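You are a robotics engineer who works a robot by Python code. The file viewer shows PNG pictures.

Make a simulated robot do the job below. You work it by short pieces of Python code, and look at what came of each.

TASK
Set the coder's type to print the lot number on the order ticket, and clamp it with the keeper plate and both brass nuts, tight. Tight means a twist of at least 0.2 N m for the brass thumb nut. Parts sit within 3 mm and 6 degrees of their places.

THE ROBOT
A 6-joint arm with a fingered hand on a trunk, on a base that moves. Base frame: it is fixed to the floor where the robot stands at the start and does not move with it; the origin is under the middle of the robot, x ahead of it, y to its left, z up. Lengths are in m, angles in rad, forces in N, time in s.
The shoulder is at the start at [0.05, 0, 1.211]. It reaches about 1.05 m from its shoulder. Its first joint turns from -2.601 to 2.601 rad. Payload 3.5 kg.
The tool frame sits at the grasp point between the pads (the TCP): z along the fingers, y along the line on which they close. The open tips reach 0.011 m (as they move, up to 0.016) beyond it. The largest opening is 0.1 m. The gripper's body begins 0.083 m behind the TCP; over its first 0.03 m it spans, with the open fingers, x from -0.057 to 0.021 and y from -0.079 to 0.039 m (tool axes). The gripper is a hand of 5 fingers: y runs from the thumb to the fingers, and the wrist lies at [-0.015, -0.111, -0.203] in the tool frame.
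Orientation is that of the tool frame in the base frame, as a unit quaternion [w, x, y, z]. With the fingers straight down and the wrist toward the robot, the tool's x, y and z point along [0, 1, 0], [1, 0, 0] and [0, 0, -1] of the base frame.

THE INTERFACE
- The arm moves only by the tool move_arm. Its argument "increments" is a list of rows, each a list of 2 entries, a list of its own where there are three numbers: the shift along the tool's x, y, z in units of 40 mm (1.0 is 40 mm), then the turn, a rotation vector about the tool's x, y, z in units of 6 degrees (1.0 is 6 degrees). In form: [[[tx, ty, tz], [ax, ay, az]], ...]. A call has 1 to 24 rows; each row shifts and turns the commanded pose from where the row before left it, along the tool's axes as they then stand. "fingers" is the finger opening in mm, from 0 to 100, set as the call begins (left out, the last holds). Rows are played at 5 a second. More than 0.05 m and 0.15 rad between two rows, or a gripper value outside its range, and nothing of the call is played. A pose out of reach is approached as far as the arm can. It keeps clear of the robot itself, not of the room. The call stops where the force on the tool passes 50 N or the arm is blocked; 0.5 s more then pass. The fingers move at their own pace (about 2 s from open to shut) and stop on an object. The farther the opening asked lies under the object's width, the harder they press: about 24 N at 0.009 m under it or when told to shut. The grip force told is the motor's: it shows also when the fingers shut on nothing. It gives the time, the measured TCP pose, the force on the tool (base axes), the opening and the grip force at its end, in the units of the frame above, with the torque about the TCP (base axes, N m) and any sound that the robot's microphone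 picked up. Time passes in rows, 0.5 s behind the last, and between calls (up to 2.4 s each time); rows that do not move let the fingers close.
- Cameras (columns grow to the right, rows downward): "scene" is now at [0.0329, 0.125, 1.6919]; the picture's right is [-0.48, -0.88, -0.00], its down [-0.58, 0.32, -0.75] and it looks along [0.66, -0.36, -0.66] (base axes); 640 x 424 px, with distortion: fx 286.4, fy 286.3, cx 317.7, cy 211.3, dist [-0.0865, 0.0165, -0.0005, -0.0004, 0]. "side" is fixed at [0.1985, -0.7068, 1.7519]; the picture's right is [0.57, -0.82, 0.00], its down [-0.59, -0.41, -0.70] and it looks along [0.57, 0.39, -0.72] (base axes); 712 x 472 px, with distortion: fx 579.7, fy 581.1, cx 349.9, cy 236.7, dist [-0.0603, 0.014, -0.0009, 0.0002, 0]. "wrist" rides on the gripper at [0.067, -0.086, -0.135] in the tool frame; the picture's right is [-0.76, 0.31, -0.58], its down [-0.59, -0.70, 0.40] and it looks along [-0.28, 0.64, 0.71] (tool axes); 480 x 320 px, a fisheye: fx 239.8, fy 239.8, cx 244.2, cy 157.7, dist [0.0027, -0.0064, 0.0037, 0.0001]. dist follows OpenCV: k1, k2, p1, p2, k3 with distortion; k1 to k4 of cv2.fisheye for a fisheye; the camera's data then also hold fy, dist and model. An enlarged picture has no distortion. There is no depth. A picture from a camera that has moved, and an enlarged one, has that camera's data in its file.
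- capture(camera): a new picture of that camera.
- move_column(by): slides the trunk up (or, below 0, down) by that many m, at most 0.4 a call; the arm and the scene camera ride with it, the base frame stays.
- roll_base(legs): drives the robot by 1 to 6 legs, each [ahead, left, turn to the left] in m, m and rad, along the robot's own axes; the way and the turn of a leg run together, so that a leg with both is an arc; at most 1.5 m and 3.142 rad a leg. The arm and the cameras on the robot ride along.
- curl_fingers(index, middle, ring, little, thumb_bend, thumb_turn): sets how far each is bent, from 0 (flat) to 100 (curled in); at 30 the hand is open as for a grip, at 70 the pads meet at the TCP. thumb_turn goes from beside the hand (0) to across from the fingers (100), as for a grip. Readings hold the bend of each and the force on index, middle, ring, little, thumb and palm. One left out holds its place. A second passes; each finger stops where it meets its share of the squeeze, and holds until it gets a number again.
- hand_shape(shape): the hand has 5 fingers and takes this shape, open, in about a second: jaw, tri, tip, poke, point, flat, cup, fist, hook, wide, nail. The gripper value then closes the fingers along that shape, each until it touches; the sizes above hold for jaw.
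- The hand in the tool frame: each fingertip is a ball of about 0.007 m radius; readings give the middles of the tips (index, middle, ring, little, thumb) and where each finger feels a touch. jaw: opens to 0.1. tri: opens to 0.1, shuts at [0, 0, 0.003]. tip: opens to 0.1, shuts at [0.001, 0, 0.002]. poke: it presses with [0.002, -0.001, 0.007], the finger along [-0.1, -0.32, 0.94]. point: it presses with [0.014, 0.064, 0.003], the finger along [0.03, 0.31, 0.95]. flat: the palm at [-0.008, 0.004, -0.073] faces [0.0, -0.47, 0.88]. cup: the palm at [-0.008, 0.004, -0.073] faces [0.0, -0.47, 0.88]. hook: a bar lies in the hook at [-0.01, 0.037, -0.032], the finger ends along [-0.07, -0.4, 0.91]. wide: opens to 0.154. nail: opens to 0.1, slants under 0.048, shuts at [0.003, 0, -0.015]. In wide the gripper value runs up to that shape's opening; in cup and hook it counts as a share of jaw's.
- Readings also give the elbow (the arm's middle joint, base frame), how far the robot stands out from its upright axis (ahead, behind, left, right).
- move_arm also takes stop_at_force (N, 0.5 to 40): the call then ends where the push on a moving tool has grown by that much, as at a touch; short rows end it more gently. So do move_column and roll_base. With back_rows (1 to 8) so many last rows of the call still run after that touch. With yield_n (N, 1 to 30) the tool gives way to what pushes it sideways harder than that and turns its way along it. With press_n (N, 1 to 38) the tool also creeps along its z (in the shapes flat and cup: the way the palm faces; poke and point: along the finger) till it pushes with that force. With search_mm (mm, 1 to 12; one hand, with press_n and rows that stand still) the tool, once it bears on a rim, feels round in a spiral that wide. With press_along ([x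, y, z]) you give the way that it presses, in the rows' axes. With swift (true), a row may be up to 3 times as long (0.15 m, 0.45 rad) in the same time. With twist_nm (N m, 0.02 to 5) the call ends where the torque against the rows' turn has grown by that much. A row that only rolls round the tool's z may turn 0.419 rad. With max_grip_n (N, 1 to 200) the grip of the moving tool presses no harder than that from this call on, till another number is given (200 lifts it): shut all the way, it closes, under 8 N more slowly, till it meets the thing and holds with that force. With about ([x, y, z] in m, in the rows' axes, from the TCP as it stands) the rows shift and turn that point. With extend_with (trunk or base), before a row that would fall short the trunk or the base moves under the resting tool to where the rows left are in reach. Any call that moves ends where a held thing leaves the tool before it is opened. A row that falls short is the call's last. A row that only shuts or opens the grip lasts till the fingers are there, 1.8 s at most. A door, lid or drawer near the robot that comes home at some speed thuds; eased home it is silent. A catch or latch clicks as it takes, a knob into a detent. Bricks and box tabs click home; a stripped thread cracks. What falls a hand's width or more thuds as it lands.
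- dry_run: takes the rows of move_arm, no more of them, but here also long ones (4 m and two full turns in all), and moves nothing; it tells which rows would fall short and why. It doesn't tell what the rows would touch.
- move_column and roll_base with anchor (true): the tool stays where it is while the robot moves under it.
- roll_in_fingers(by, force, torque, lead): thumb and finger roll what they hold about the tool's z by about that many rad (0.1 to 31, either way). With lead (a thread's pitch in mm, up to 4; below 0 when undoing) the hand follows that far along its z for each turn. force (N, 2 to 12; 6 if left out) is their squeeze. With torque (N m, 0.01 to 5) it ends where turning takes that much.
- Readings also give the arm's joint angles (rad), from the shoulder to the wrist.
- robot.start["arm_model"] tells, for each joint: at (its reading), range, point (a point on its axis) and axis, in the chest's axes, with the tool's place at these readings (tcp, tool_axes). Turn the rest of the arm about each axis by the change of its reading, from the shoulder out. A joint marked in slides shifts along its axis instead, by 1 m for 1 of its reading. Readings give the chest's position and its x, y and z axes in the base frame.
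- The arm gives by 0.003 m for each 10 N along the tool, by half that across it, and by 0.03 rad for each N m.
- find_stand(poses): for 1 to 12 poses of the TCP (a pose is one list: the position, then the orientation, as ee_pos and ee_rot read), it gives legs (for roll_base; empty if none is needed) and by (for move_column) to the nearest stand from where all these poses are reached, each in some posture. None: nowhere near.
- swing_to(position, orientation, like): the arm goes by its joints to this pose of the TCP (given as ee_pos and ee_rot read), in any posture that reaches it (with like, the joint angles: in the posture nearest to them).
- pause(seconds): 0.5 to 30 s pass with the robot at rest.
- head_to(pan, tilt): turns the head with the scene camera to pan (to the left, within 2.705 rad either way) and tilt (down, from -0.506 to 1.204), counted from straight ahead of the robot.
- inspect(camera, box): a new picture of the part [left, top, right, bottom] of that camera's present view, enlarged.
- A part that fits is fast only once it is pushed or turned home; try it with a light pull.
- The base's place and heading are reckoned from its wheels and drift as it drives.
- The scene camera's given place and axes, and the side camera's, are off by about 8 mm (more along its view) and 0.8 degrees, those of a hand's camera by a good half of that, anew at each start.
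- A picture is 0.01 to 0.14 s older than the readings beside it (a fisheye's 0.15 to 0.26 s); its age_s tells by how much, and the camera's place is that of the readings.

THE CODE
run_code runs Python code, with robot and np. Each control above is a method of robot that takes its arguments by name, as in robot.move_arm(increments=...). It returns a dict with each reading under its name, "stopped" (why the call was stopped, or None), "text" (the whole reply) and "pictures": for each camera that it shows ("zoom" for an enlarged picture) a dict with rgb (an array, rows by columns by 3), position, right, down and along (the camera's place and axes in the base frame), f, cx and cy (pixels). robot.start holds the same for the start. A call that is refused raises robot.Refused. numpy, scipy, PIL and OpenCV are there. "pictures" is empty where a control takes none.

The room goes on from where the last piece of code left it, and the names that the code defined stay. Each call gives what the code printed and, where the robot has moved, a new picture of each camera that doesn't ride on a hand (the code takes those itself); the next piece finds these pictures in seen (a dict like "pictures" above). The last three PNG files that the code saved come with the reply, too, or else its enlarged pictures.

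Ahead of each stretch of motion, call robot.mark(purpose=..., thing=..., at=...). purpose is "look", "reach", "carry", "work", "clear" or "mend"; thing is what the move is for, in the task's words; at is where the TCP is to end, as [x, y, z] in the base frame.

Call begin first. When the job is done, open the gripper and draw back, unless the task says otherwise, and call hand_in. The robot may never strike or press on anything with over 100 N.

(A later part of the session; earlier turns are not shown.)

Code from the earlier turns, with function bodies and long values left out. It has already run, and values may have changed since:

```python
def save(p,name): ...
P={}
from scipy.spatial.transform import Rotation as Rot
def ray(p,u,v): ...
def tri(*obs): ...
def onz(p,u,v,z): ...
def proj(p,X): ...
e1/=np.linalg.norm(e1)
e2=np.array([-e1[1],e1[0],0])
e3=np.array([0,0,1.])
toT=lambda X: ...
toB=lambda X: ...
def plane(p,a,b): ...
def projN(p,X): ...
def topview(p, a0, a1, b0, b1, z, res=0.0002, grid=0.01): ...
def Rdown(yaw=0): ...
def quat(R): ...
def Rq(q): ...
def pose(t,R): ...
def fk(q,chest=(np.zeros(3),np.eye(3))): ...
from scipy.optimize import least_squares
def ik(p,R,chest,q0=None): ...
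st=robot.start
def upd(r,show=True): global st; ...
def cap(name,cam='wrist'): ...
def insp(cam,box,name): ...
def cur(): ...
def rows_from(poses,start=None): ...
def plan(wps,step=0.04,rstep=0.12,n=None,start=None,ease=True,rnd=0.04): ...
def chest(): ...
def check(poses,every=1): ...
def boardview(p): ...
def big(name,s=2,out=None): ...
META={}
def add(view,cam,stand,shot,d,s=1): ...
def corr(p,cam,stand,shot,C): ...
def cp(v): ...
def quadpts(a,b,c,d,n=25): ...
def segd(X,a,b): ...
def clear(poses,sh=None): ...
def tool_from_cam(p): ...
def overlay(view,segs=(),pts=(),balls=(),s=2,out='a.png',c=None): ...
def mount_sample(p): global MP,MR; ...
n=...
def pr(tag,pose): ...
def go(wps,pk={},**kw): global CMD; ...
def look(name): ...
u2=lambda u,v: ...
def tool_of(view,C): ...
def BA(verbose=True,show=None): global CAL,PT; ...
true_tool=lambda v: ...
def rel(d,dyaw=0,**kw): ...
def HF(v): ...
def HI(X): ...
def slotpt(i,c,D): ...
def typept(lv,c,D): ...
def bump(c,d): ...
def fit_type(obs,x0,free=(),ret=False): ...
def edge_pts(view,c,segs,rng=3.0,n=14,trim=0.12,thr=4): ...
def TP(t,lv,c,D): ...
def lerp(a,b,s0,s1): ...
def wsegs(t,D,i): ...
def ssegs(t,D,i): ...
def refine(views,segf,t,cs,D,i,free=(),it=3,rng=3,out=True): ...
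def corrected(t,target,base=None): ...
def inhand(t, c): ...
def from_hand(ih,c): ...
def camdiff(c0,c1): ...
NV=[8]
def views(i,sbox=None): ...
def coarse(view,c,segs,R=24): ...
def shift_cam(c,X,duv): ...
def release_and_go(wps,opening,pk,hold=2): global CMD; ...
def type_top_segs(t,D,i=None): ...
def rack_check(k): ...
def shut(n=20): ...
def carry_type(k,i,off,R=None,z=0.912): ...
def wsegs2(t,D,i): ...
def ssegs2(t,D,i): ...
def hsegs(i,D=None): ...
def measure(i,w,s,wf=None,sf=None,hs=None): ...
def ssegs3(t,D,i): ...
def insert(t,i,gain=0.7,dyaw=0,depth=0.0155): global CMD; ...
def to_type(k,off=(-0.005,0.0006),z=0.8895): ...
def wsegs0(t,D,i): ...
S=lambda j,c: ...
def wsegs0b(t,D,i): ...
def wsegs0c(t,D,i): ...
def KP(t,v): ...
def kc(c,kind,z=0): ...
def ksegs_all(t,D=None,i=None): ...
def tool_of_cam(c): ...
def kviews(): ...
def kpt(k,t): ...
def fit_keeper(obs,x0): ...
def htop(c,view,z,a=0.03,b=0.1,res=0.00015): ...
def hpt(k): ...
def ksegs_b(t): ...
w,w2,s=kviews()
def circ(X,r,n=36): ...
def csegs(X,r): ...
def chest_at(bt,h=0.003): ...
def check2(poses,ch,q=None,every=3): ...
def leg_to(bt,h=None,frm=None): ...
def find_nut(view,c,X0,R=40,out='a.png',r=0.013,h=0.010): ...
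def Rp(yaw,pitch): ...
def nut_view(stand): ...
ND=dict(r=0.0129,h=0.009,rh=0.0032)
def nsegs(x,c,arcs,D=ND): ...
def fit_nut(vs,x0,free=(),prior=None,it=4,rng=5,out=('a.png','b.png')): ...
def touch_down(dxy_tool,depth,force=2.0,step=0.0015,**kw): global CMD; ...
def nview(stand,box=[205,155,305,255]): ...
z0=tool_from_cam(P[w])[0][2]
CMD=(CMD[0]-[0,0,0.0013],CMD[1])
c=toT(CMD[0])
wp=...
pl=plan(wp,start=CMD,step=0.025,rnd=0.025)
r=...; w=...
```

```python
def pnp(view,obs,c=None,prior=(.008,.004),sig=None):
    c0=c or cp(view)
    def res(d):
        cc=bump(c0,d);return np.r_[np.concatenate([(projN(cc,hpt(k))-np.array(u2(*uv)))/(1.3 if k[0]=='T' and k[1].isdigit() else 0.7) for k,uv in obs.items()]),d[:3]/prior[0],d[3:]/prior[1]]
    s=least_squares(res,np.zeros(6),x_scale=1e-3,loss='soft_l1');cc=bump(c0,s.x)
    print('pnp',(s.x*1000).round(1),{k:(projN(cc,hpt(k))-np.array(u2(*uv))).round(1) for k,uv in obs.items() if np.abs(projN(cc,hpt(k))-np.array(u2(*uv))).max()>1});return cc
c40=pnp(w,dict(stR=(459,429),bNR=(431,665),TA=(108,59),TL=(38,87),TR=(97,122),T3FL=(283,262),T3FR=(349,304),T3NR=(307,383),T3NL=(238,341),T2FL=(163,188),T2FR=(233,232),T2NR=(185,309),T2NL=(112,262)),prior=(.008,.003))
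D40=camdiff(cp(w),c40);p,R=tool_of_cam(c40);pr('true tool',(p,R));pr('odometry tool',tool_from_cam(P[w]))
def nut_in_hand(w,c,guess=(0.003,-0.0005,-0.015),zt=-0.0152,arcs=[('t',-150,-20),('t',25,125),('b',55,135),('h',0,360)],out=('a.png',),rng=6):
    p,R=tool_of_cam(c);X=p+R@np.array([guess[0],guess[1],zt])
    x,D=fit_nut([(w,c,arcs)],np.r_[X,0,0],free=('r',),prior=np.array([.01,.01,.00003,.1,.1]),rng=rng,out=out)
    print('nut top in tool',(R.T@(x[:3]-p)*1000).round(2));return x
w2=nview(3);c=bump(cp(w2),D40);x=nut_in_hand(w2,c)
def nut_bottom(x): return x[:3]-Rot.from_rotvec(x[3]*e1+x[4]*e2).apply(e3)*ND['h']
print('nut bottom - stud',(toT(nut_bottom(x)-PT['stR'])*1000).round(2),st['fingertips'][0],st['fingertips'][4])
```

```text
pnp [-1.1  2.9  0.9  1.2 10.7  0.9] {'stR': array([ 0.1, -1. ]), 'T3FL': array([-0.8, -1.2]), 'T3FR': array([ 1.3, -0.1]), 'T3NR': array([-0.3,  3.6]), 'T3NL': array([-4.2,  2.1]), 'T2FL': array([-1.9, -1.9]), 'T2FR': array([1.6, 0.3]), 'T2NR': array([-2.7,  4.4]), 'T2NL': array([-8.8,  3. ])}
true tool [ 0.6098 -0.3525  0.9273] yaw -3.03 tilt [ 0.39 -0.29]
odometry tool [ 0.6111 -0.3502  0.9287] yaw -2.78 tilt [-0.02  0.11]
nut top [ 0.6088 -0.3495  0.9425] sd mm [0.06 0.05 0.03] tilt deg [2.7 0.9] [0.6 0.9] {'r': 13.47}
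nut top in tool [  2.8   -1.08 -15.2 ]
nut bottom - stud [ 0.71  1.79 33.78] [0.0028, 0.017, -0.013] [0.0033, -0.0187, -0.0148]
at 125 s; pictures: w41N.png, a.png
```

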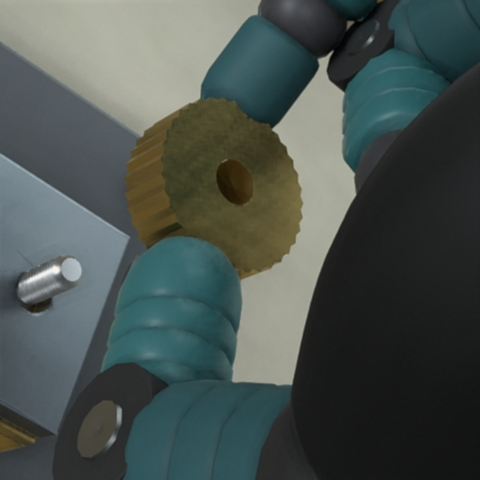

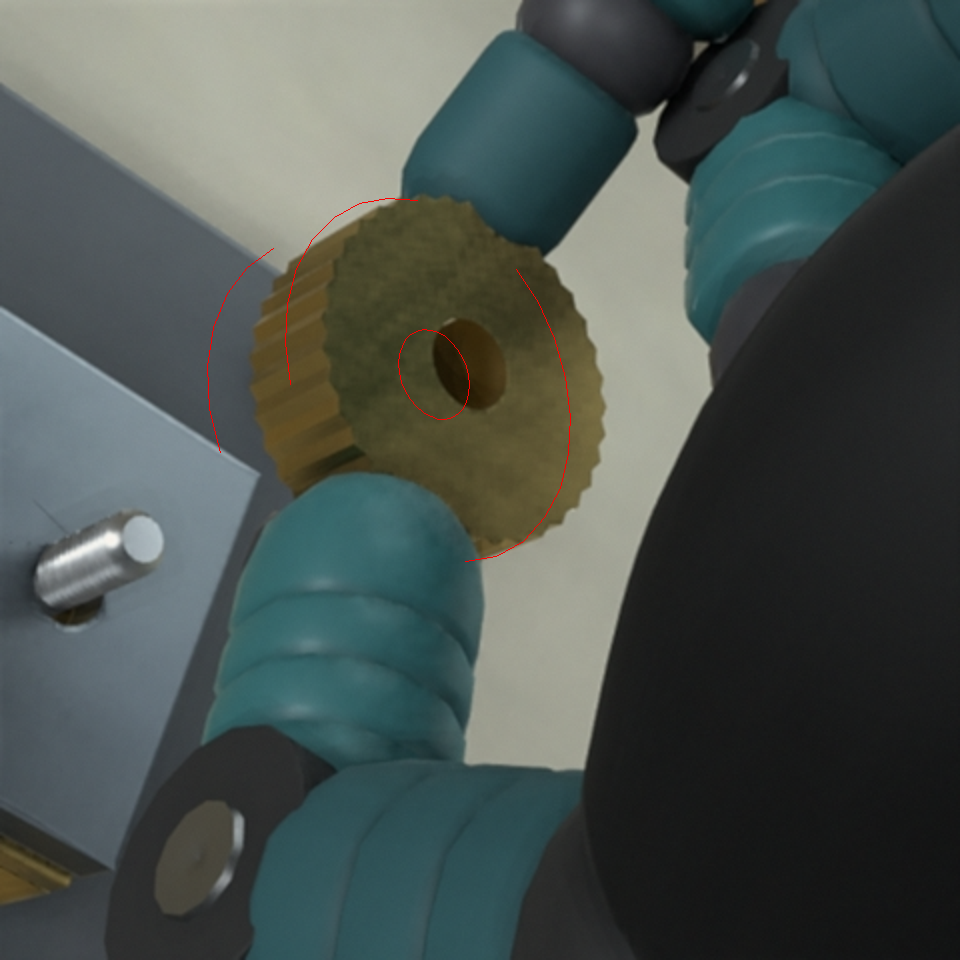

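```python
import inspect as _I
CMD=tool_from_cam(P['w41N'])
print(toT(CMD[0]), CMD[1].round(4))
w=nview(3);print(w);big(w,out='a.png')
insp('wrist',[120,80,400,300],'wW');META['wW']=('wrist',3,'w%d'%(NV[0]-1));big('wW',out='b.png')
print(P[w]['rgb'].shape,P['wW']['rgb'].shape)
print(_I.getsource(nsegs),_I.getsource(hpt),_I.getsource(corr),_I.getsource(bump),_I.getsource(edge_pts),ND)
```

```text
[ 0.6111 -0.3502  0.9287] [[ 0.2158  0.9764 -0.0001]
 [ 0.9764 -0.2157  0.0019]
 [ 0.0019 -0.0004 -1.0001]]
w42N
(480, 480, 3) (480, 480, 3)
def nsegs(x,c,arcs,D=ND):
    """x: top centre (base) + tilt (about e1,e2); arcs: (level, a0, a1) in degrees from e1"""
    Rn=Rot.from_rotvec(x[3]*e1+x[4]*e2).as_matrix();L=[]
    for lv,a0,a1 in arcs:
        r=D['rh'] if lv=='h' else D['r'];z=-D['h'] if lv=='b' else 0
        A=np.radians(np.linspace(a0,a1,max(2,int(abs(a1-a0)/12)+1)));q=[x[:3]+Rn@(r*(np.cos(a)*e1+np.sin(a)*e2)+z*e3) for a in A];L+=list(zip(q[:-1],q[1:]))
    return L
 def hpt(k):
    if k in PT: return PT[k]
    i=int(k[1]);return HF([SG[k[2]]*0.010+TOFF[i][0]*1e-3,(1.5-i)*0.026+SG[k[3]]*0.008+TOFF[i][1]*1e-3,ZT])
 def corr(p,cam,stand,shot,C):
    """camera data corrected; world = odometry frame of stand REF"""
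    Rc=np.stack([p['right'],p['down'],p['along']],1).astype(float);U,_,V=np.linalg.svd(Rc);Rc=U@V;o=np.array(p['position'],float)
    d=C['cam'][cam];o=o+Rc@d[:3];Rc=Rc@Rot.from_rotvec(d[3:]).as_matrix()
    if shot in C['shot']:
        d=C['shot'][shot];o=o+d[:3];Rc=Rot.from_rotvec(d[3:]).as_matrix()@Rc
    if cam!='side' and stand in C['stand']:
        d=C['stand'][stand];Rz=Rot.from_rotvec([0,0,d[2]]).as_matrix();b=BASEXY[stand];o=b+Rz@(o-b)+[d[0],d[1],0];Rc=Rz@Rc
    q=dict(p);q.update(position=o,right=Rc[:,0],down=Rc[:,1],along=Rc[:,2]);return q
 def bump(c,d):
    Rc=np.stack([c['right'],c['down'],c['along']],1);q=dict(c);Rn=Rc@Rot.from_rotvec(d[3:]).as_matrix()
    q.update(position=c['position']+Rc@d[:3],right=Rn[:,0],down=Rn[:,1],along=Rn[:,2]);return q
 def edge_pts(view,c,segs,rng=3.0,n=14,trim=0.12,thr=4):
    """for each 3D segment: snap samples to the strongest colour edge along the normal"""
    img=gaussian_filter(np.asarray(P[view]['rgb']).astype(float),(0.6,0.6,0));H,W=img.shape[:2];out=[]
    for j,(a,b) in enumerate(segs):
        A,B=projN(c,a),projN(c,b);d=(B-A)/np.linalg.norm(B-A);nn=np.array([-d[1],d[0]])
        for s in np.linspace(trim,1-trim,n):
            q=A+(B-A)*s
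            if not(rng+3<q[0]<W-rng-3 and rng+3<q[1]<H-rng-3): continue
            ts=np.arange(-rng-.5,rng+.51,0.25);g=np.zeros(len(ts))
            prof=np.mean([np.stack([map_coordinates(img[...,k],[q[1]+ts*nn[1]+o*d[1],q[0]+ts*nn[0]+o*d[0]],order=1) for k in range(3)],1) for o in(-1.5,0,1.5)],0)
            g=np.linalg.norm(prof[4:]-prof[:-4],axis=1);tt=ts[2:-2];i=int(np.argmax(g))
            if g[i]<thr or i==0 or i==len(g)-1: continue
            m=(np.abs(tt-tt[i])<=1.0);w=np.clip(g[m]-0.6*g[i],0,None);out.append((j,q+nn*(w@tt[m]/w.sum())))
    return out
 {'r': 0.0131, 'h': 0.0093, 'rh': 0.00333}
at 125 s; pictures: a.png, wW.png, b.png
```

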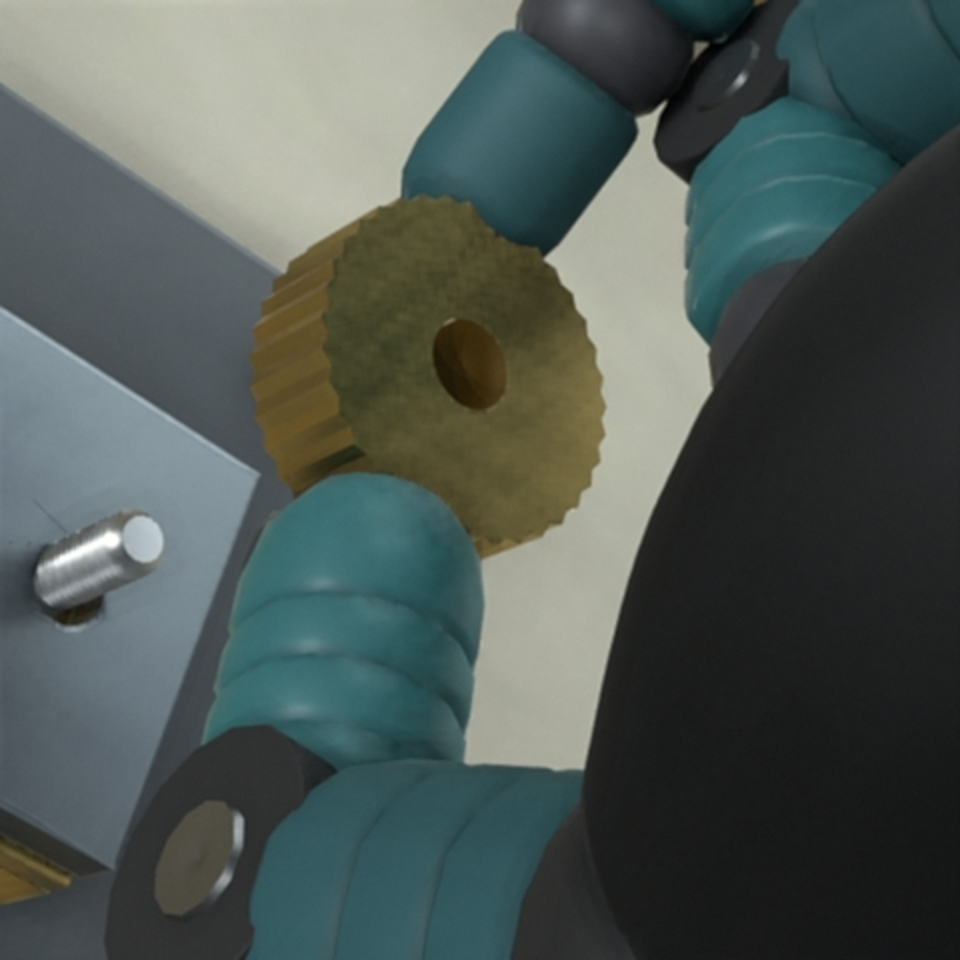

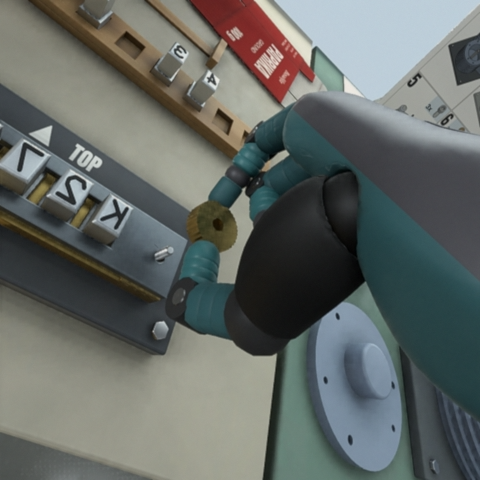

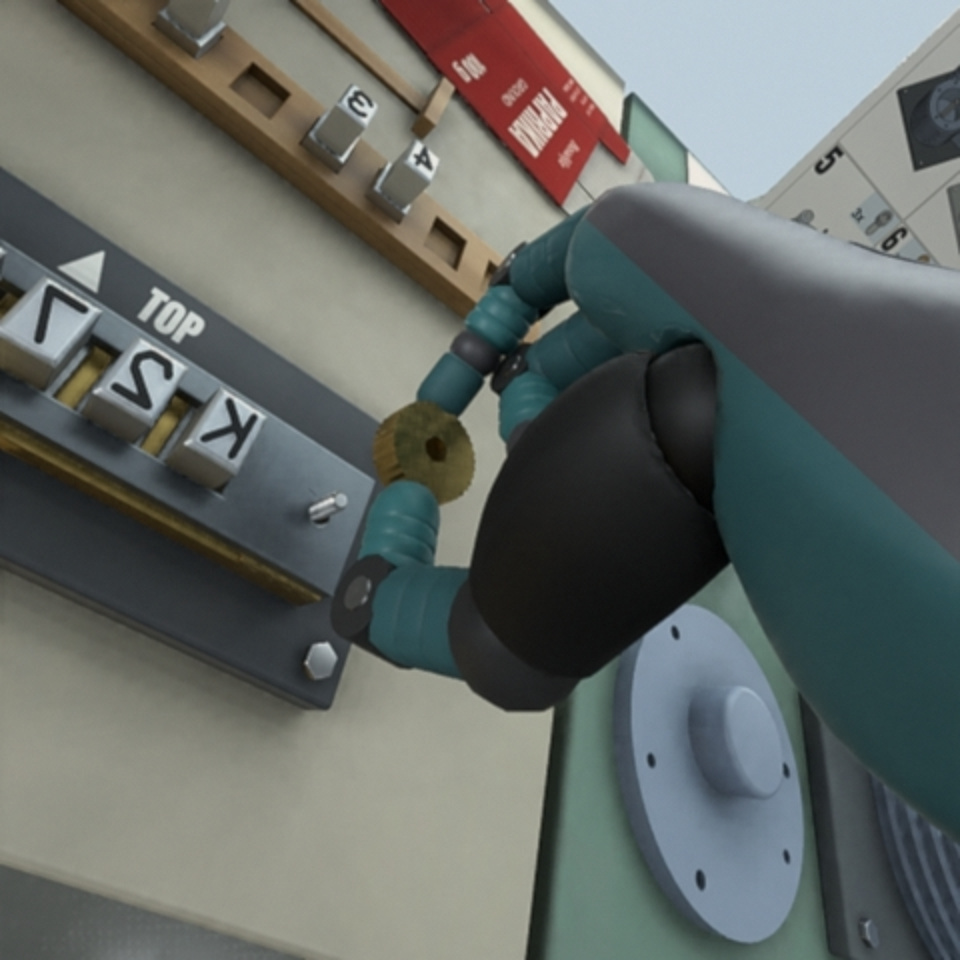

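```python
c=cp('w42N');p,R=tool_of_cam(c)
X=onz(c,*u2(470,364),p[2]+0.0152);print('guess',R.T@(X-p)*1000)
x,D=fit_nut([('w42N',c,[('t',-150,-20),('t',25,125),('b',55,135),('h',0,360)])],np.r_[X,0,0],free=('r',),prior=np.array([.01,.01,.00003,.1,.1]),rng=5,out=('a.png',))
print('nut top in tool',(R.T@(x[:3]-p)*1000).round(2))
insp('wrist',[130,150,250,270],'w42H');META['w42H']=('wrist',3,'w42')
overlay('w42H',pts=[hpt(k) for k in PT]+[hpt('T%d%s'%(i,k)) for i in range(4) for k in('FL','FR','NL','NR')],out='b.png');big('w42H',out='c.png');print(list(PT))
```

```text
guess [  0.3217   1.5219 -15.2001]
nut top [ 0.6126 -0.3499  0.9439] sd mm [0.04 0.04 0.03] tilt deg [1.  0.4] [0.3 0.5] {'r': 13.18}
nut top in tool [  0.35   1.5  -15.2 ]
['BTL', 'BTR', 'KFL', 'KFR', 'KNL', 'KNR', 'KfFL', 'KfNL', 'TA', 'TL', 'TR', 'VFL', 'VFR', 'VNL', 'VNR', 'ZFL', 'ZFR', 'ZNL', 'ZNR', 'bFL', 'bFR', 'bNL', 'bNR', 'kFL', 'kFR', 'kL', 'kNL', 'kNR', 'kR', 'nL', 'nR', 'pLFL', 'pLNL', 'pRFR', 'pRNR', 's0FL', 's0NL', 's3FR', 's3NR', 'stL', 'stR', 'wFL', 'wFR', 'wNL', 'wNR']
at 125 s; pictures: w42H.png, b.png, c.png
```

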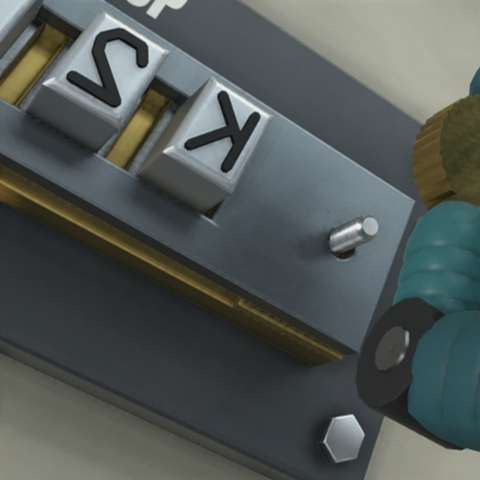

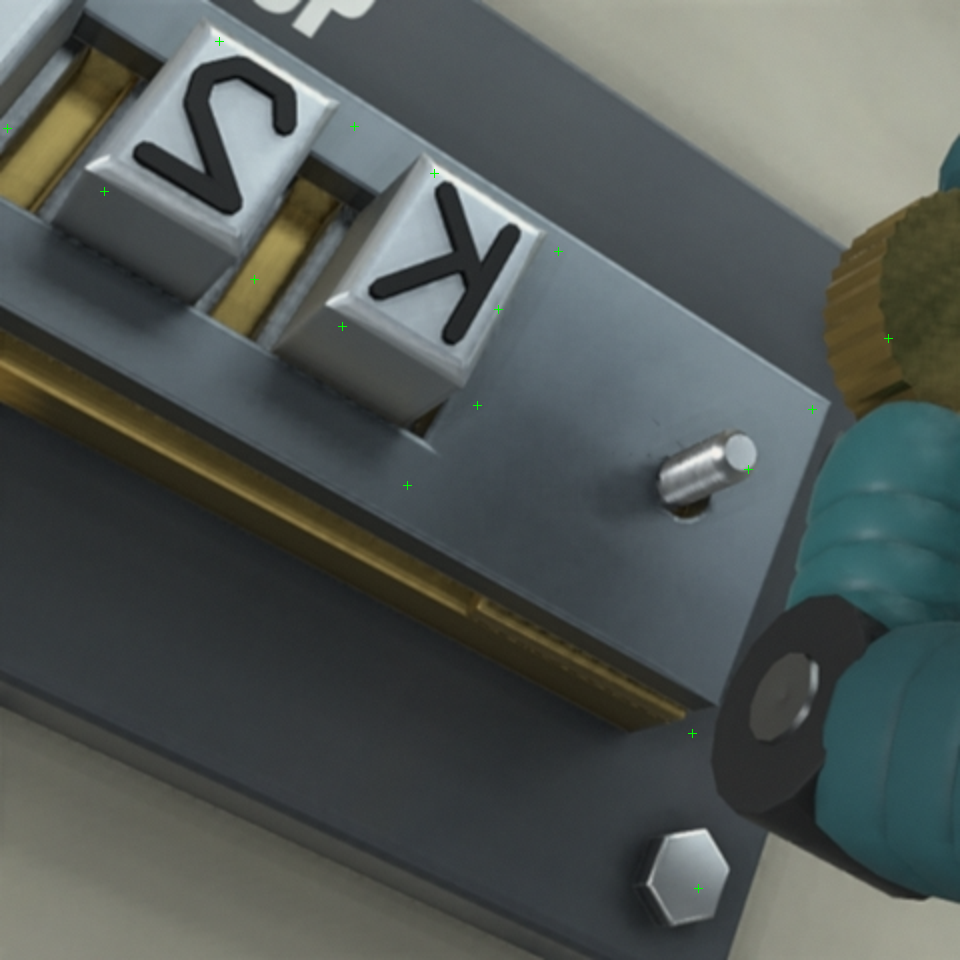

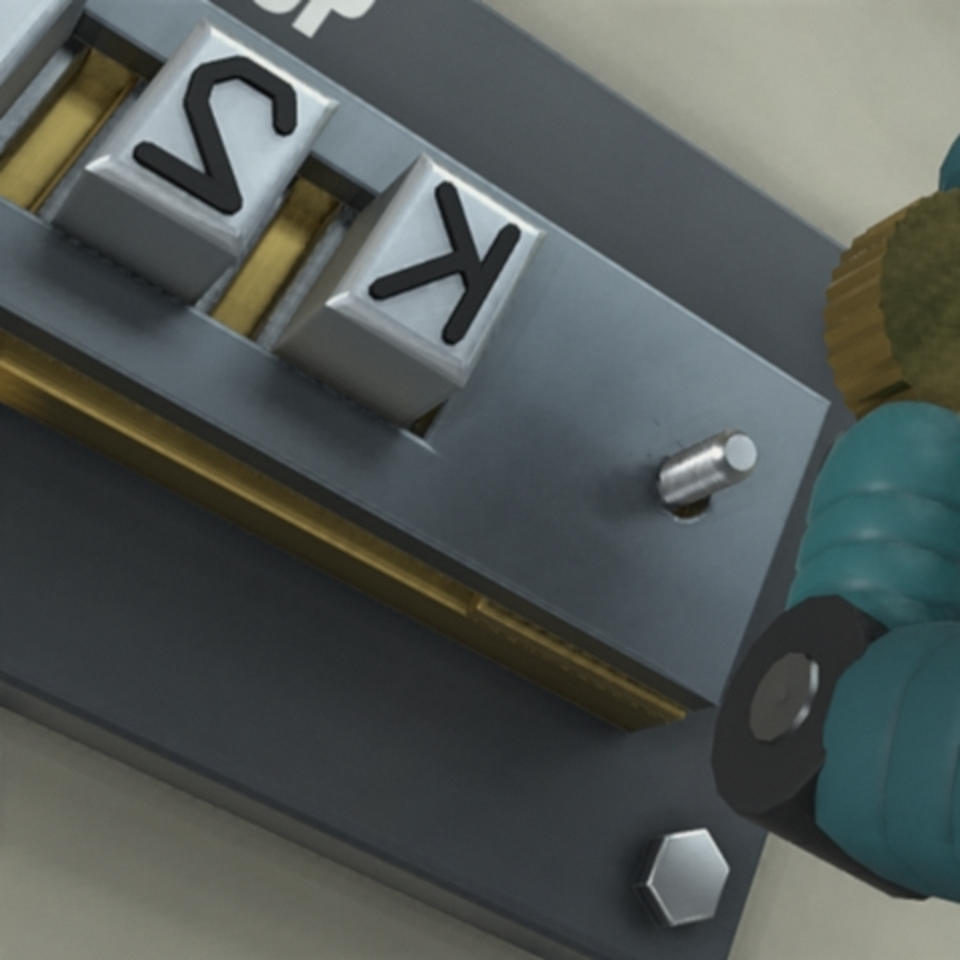

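```python
def conv(va,uv,vb):
    ca,cb=cp(va),cp(vb);o,d=ray(ca,*u2(*uv));q=projN(cb,o+d*0.2);return tuple((q+.5)*2-.5)
obs={'stR':(740,452),'bNR':(689,876),'T3FL':(425,154),'T3FR':(546,233),'T3NL':(325,306),'T3NR':(463,388),'T2FL':(207,22),'T2FR':(339,102),'T2NL':(86,168),'T2NR':(240,260)}
cH=pnp('w42H',obs)
d=camdiff(cp('w42H'),cH) if False else None
def same_shot(cnew,vold,vnew):
    # carry a corrected camera over to another enlargement of the same shot
    c0=cp(vold);R0=np.stack([c0['right'],c0['down'],c0['along']],1);R1=np.stack([cnew['right'],cnew['down'],cnew['along']],1);dR=R1@R0.T
    c=dict(cp(vnew));c['position']=c['position']+cnew['position']-c0['position']
    for k in('right','down','along'): c[k]=dR@c[k]
    return c
cN=same_shot(cH,'w42H','w42N');p,R=tool_of_cam(cN);print('true TCP',toT(p),'yaw',np.degrees(np.arctan2(R[:,1]@e2,R[:,1]@e1)),'tilt',np.degrees(toT(R[:,2])[:2]))
for zt in(-0.0152,-0.016,-0.017):
    X=onz(cN,*u2(470,364),p[2]-zt)
    x,D=fit_nut([('w42N',cN,[('t',-150,-20),('t',25,125),('b',55,135),('h',0,360)])],np.r_[X,0,0],free=('r',),prior=np.array([.01,.01,.00003,.1,.1]),rng=5,out=('a.png',))
    print(zt,'nut-stud',(toT(nut_bottom(x)-PT['stR'])*1000).round(2))
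for k,uv in {'KFR':(829,403),'KNRtop':(762,640)}.items(): print(k,toT(onz(cH,*u2(*uv),0.8853)))
print(toT(onz(cH,*u2(740,452),PT['stR'][2])))
overlay('w42H',pts=[hpt(k) for k in obs],c=cH,out='b.png')
```

```text
pnp [ 0.9  2.2  1.7 -0.3 -0.4 -0.2] {'T3FL': array([-1.6, -0.2]), 'T3NL': array([1.4, 0.2]), 'T3NR': array([ 1.1, -0.6]), 'T2FL': array([-1.6, -1.4]), 'T2FR': array([1. , 1.8]), 'T2NR': array([-0.6, -1.1])}
true TCP [ 0.6107 -0.3526  0.9271] yaw -2.780207781481425 tilt [-0.0528  0.1115]
nut top [ 0.6122 -0.3524  0.9423] sd mm [0.04 0.04 0.03] tilt deg [1.  0.4] [0.3 0.5] {'r': 13.18}
-0.0152 nut-stud [ 4.2  -1.35 33.63]
nut top [ 0.6117 -0.3519  0.9431] sd mm [0.04 0.04 0.03] tilt deg [1.  0.5] [0.3 0.5] {'r': 13.09}
-0.016 nut-stud [ 3.62 -0.89 34.43]
nut top [ 0.611  -0.3513  0.9441] sd mm [0.04 0.03 0.03] tilt deg [0.9 0.7] [0.3 0.5] {'r': 12.97}
-0.017 nut-stud [ 2.9  -0.31 35.42]
KFR [ 0.6272 -0.366   0.8853]
KNRtop [ 0.596  -0.368   0.8853]
[ 0.6081 -0.351   0.8994]
at 125 s; pictures: a.png, b.png
```

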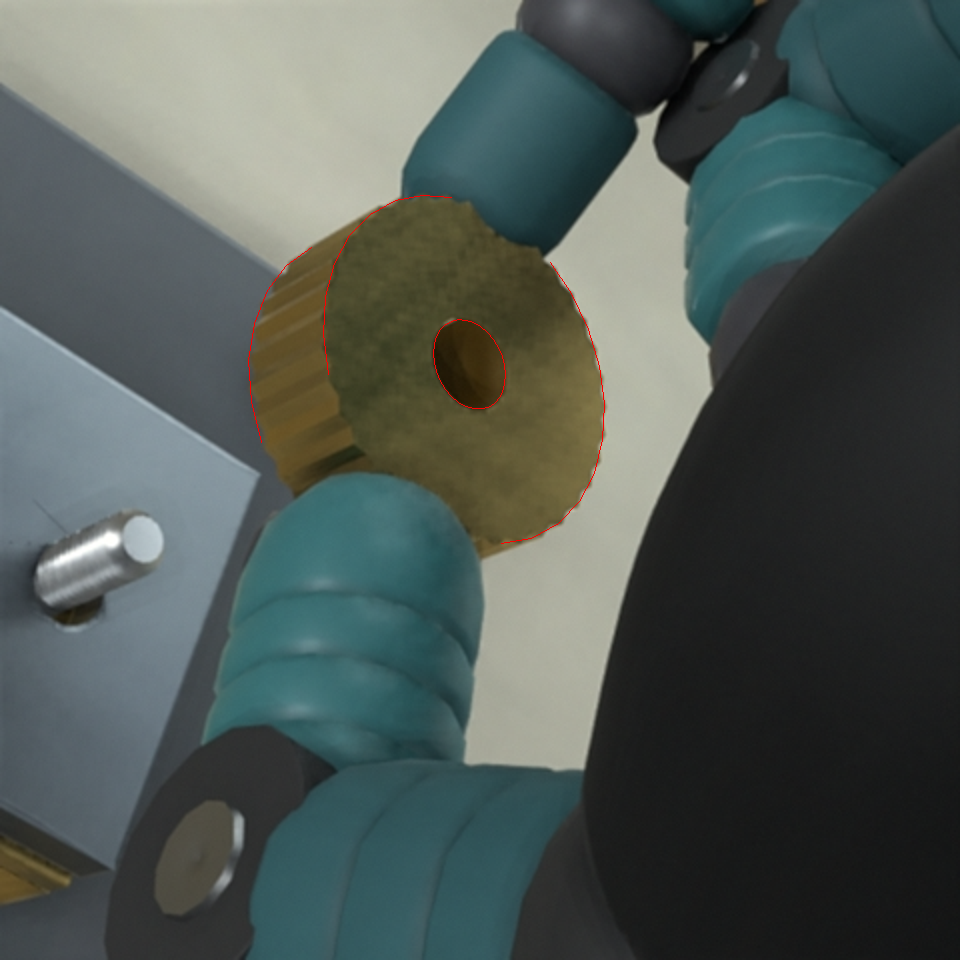

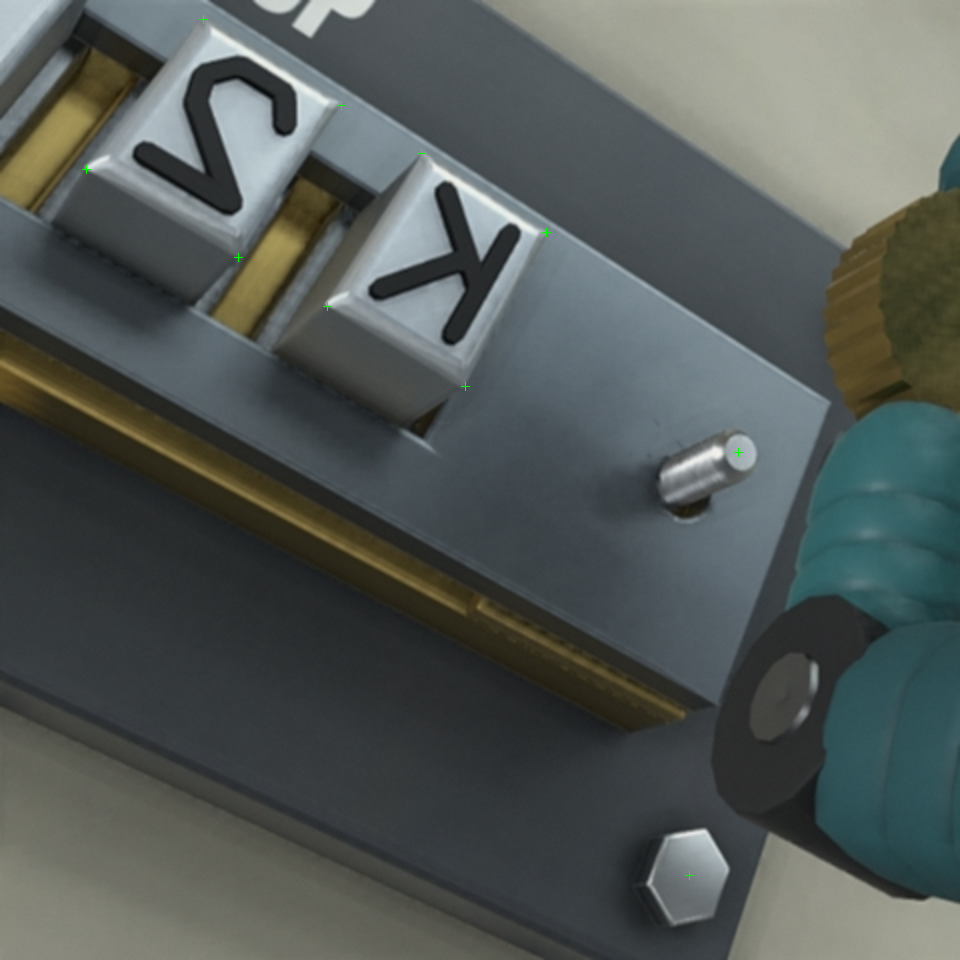

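```python
ZTN=-0.0163
tgt=toT(CMD[0])+np.array([-0.0034,0.0007,-0.0347+0.0035])
robot.mark(purpose='carry',thing='right brass nut',at=[float(v) for v in toB(tgt-[0,0,0.0035])])
R0=Rdown(-2.78)
print((R0-CMD[1]).round(4))
r=go([(tgt,R0)],pk=dict(step=0.01),hold=2)
w=nview(3);n=w[:-1];insp('wrist',[110,150,230,270],n+'H');META[n+'H']=('wrist',3,n);big(w,out='a.png');big(n+'H',out='b.png')
cs=cp([k for k in META if META[k][0]=='side'][-1]);
s=robot.capture(camera='side')['pictures']['side'];u,v=projN(s,PT['stR']) if False else (0,0)
print([k for k in META if META[k][0]=='side'][-3:])
```

```text
[[-0.0242 -1.9579  0.0001]
 [-1.9579  0.0241 -0.0019]
 [-0.0019  0.0004  0.0001]]
Traceback (most recent call last):
  File "code85", line 6, in <module>
    r=go([(tgt,R0)],pk=dict(step=0.01),hold=2)
  File "code21", line 15, in go
    r=upd(robot.move_arm(increments=rows_from(pl,CMD),**kw));CMD=pl[-1]
          ~~~~~~~~~~~~~~^^^^^^^^^^^^^^^^^^^^^^^^^^^^^^^^^^^
Refused: the rows must be a list of 1 to 24 entries
at 125 s; pictures: none, as the robot has not moved
```

```python
CMD=(CMD[0],Rot.from_matrix(CMD[1]).as_matrix());R0=CMD[1]
r=go([(tgt,R0)],pk=dict(step=0.01),hold=2)
w=nview(3);n=w[:-1];insp('wrist',[110,150,230,270],n+'H');META[n+'H']=('wrist',3,n);big(w,out='a.png');big(n+'H',out='b.png')
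sv=[k for k in META if META[k][0]=='side'];print(sv[-3:],n)
cap('sfull','side');META['sfull']=('side',3,'sfull')
s=robot.capture(camera='side')['pictures']['side']
cs=cp(sv[-1]);print(toT(cs['position']))
# where the stud lies in the full side picture
def full_px(p,X,dist):
    Rc=np.stack([p['right'],p['down'],p['along']],1);q=Rc.T@(X-np.array(p['position']));x,y=q[:2]/q[2];r2=x*x+y*y;k=1+dist[0]*r2+dist[1]*r2*r2
    return p['f']*x*k+p['cx'],p['f']*y*k+p['cy']
u,v=full_px(cp('sfull'),PT['stR'],[-0.0603,0.014]);print(u,v);SB=[u-30,v-30,u+30,v+30]
insp('side',SB,'s43');META['s43']=('side',3,'s43');overlay('s43',pts=[PT['stR']],out='c.png')
```

```text
t 126.2 T [ 0.6079 -0.3515  0.8972] yaw -2.99 tilt [0.08 0.09] F [1.5 0.3 0.5] Tq [-0.036 -0.026  0.01 ] open 0.0192 grip 4.7 stop None
['s30K', 's31H', 's32N'] w43
[ 0.3216 -0.6612  1.7496]
336.82495971952574 419.7686452127941
at 126 s; pictures: scene, side, sfull.png, s43.png, c.png
```

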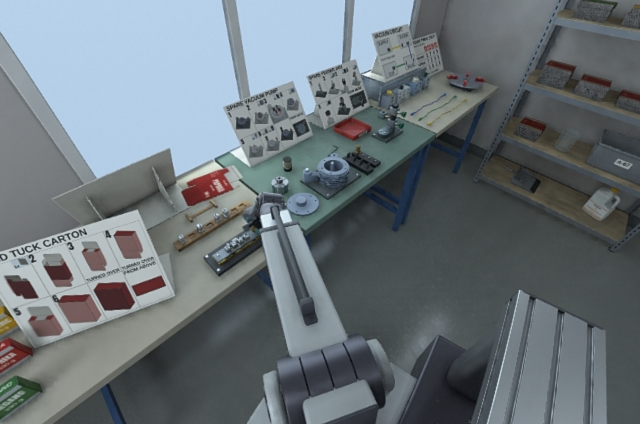

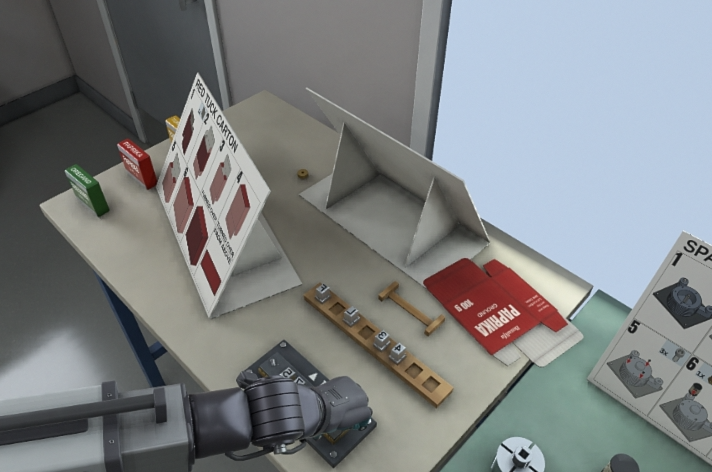

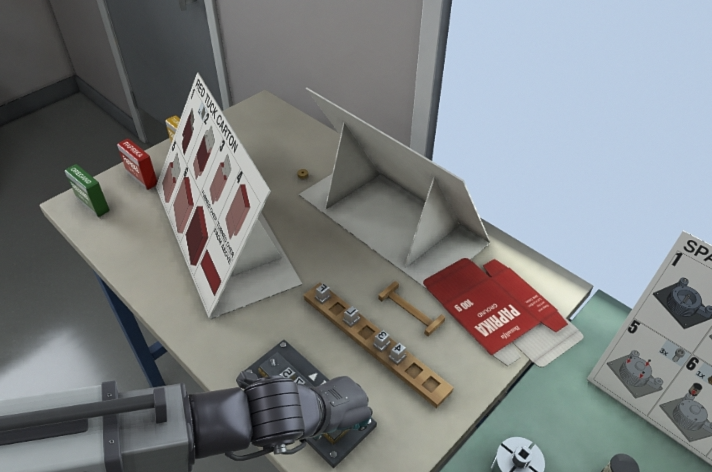

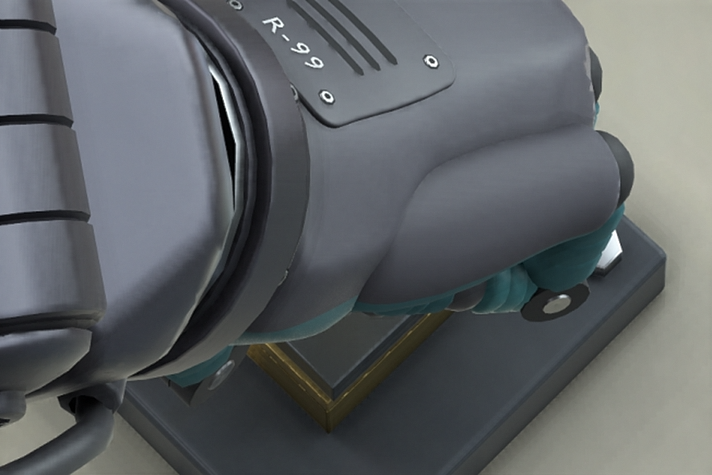

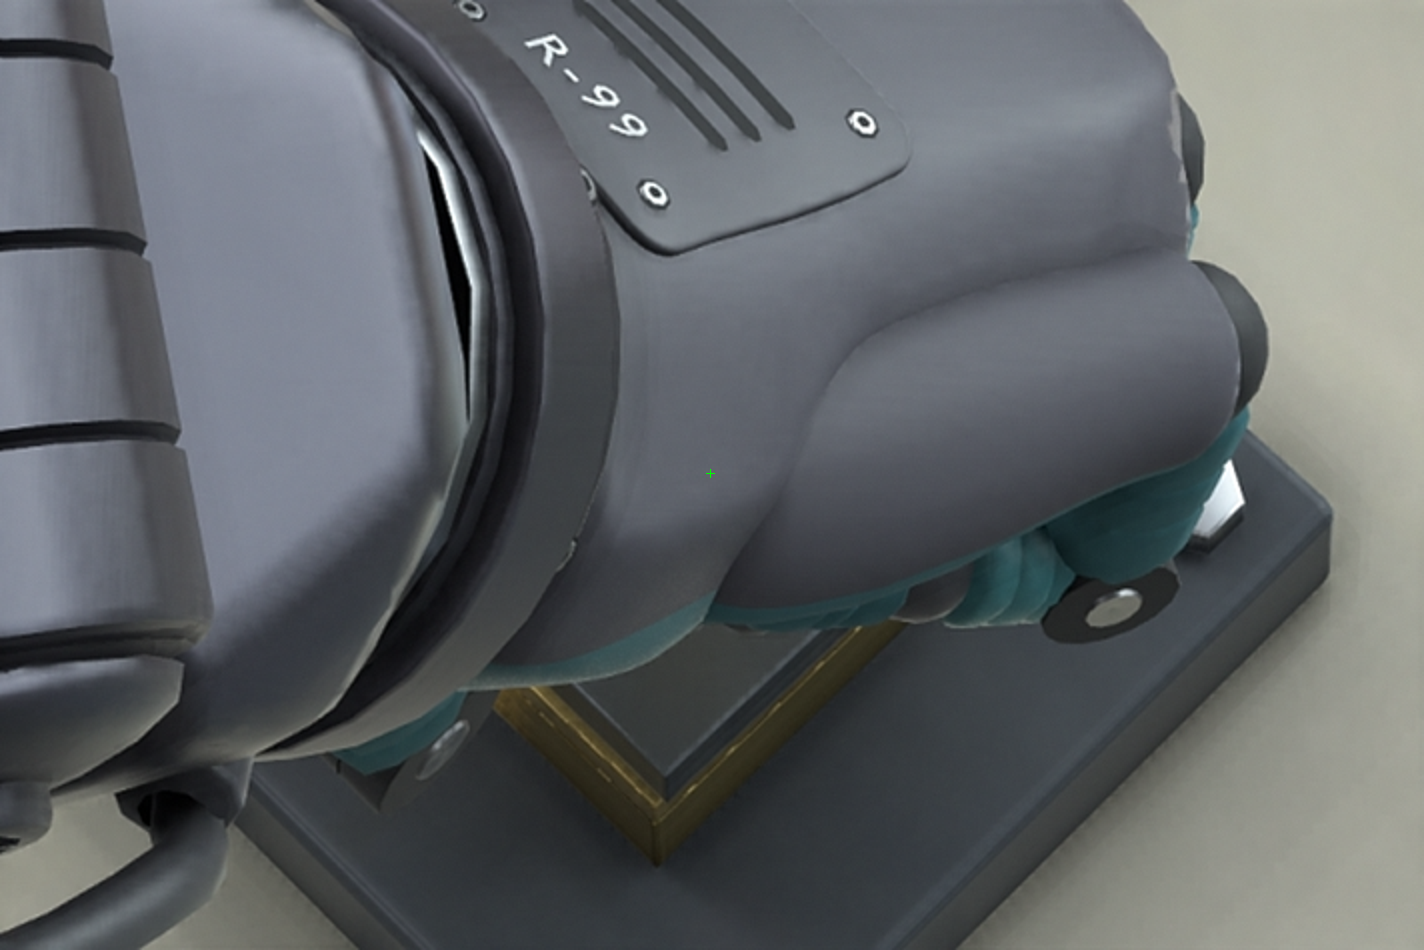

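```python
big('w43N',out='a.png');big('w43H',out='b.png')
c=bump(cp('w43H'),camdiff(cp('w42H'),cH)*0)
overlay('w43H',pts=[hpt(k) for k in ['stR','bNR']]+[hpt('T%d%s'%(i,k)) for i in range(4) for k in('FL','FR','NL','NR')],c=c,out='c.png')
```

```text
at 126 s; pictures: a.png, b.png, c.png
```

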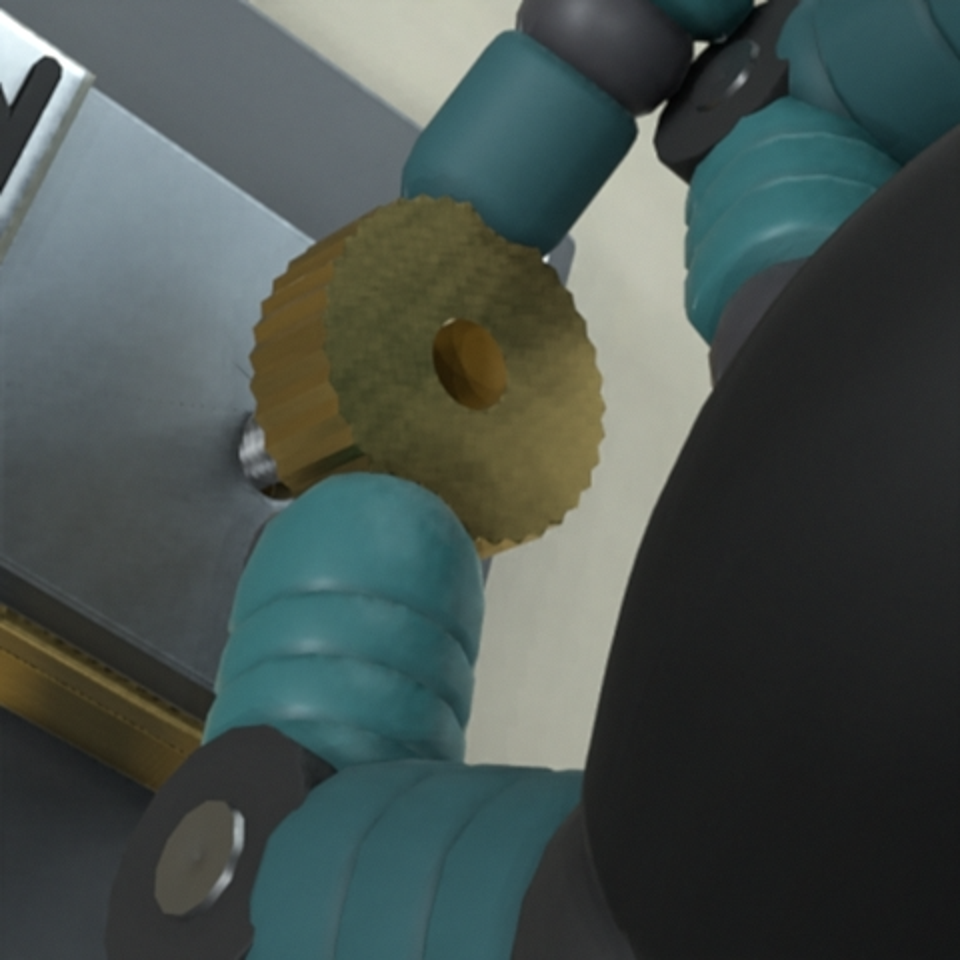

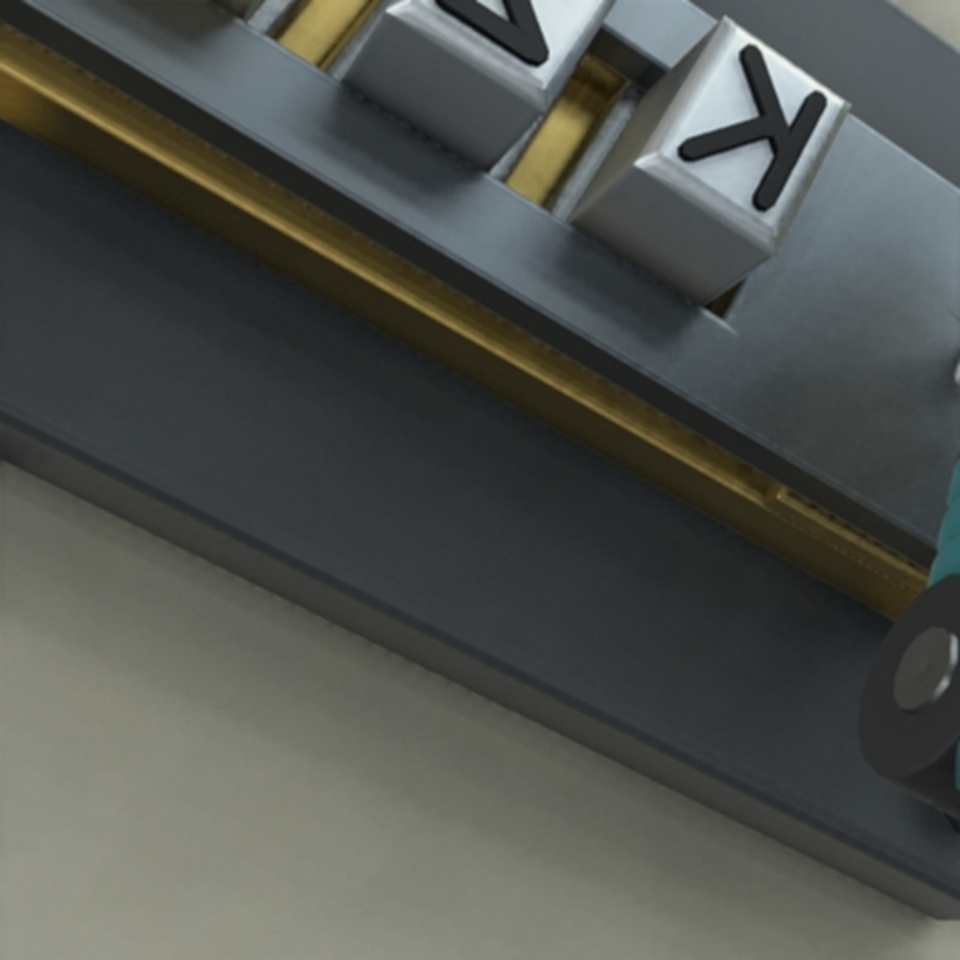

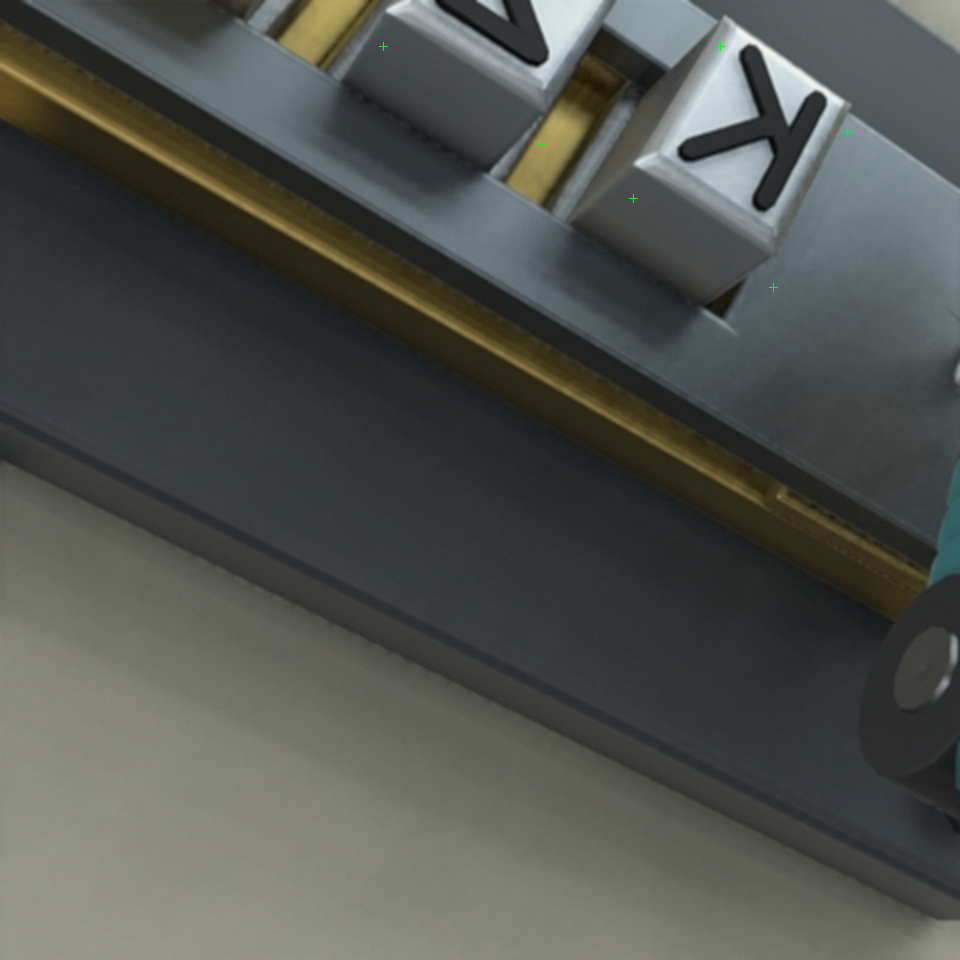

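```python
insp('wrist',[110,90,250,230],'w43G');META['w43G']=('wrist',3,'w43');big('w43G',out='a.png')
```

```text
at 126 s; pictures: w43G.png, a.png
```

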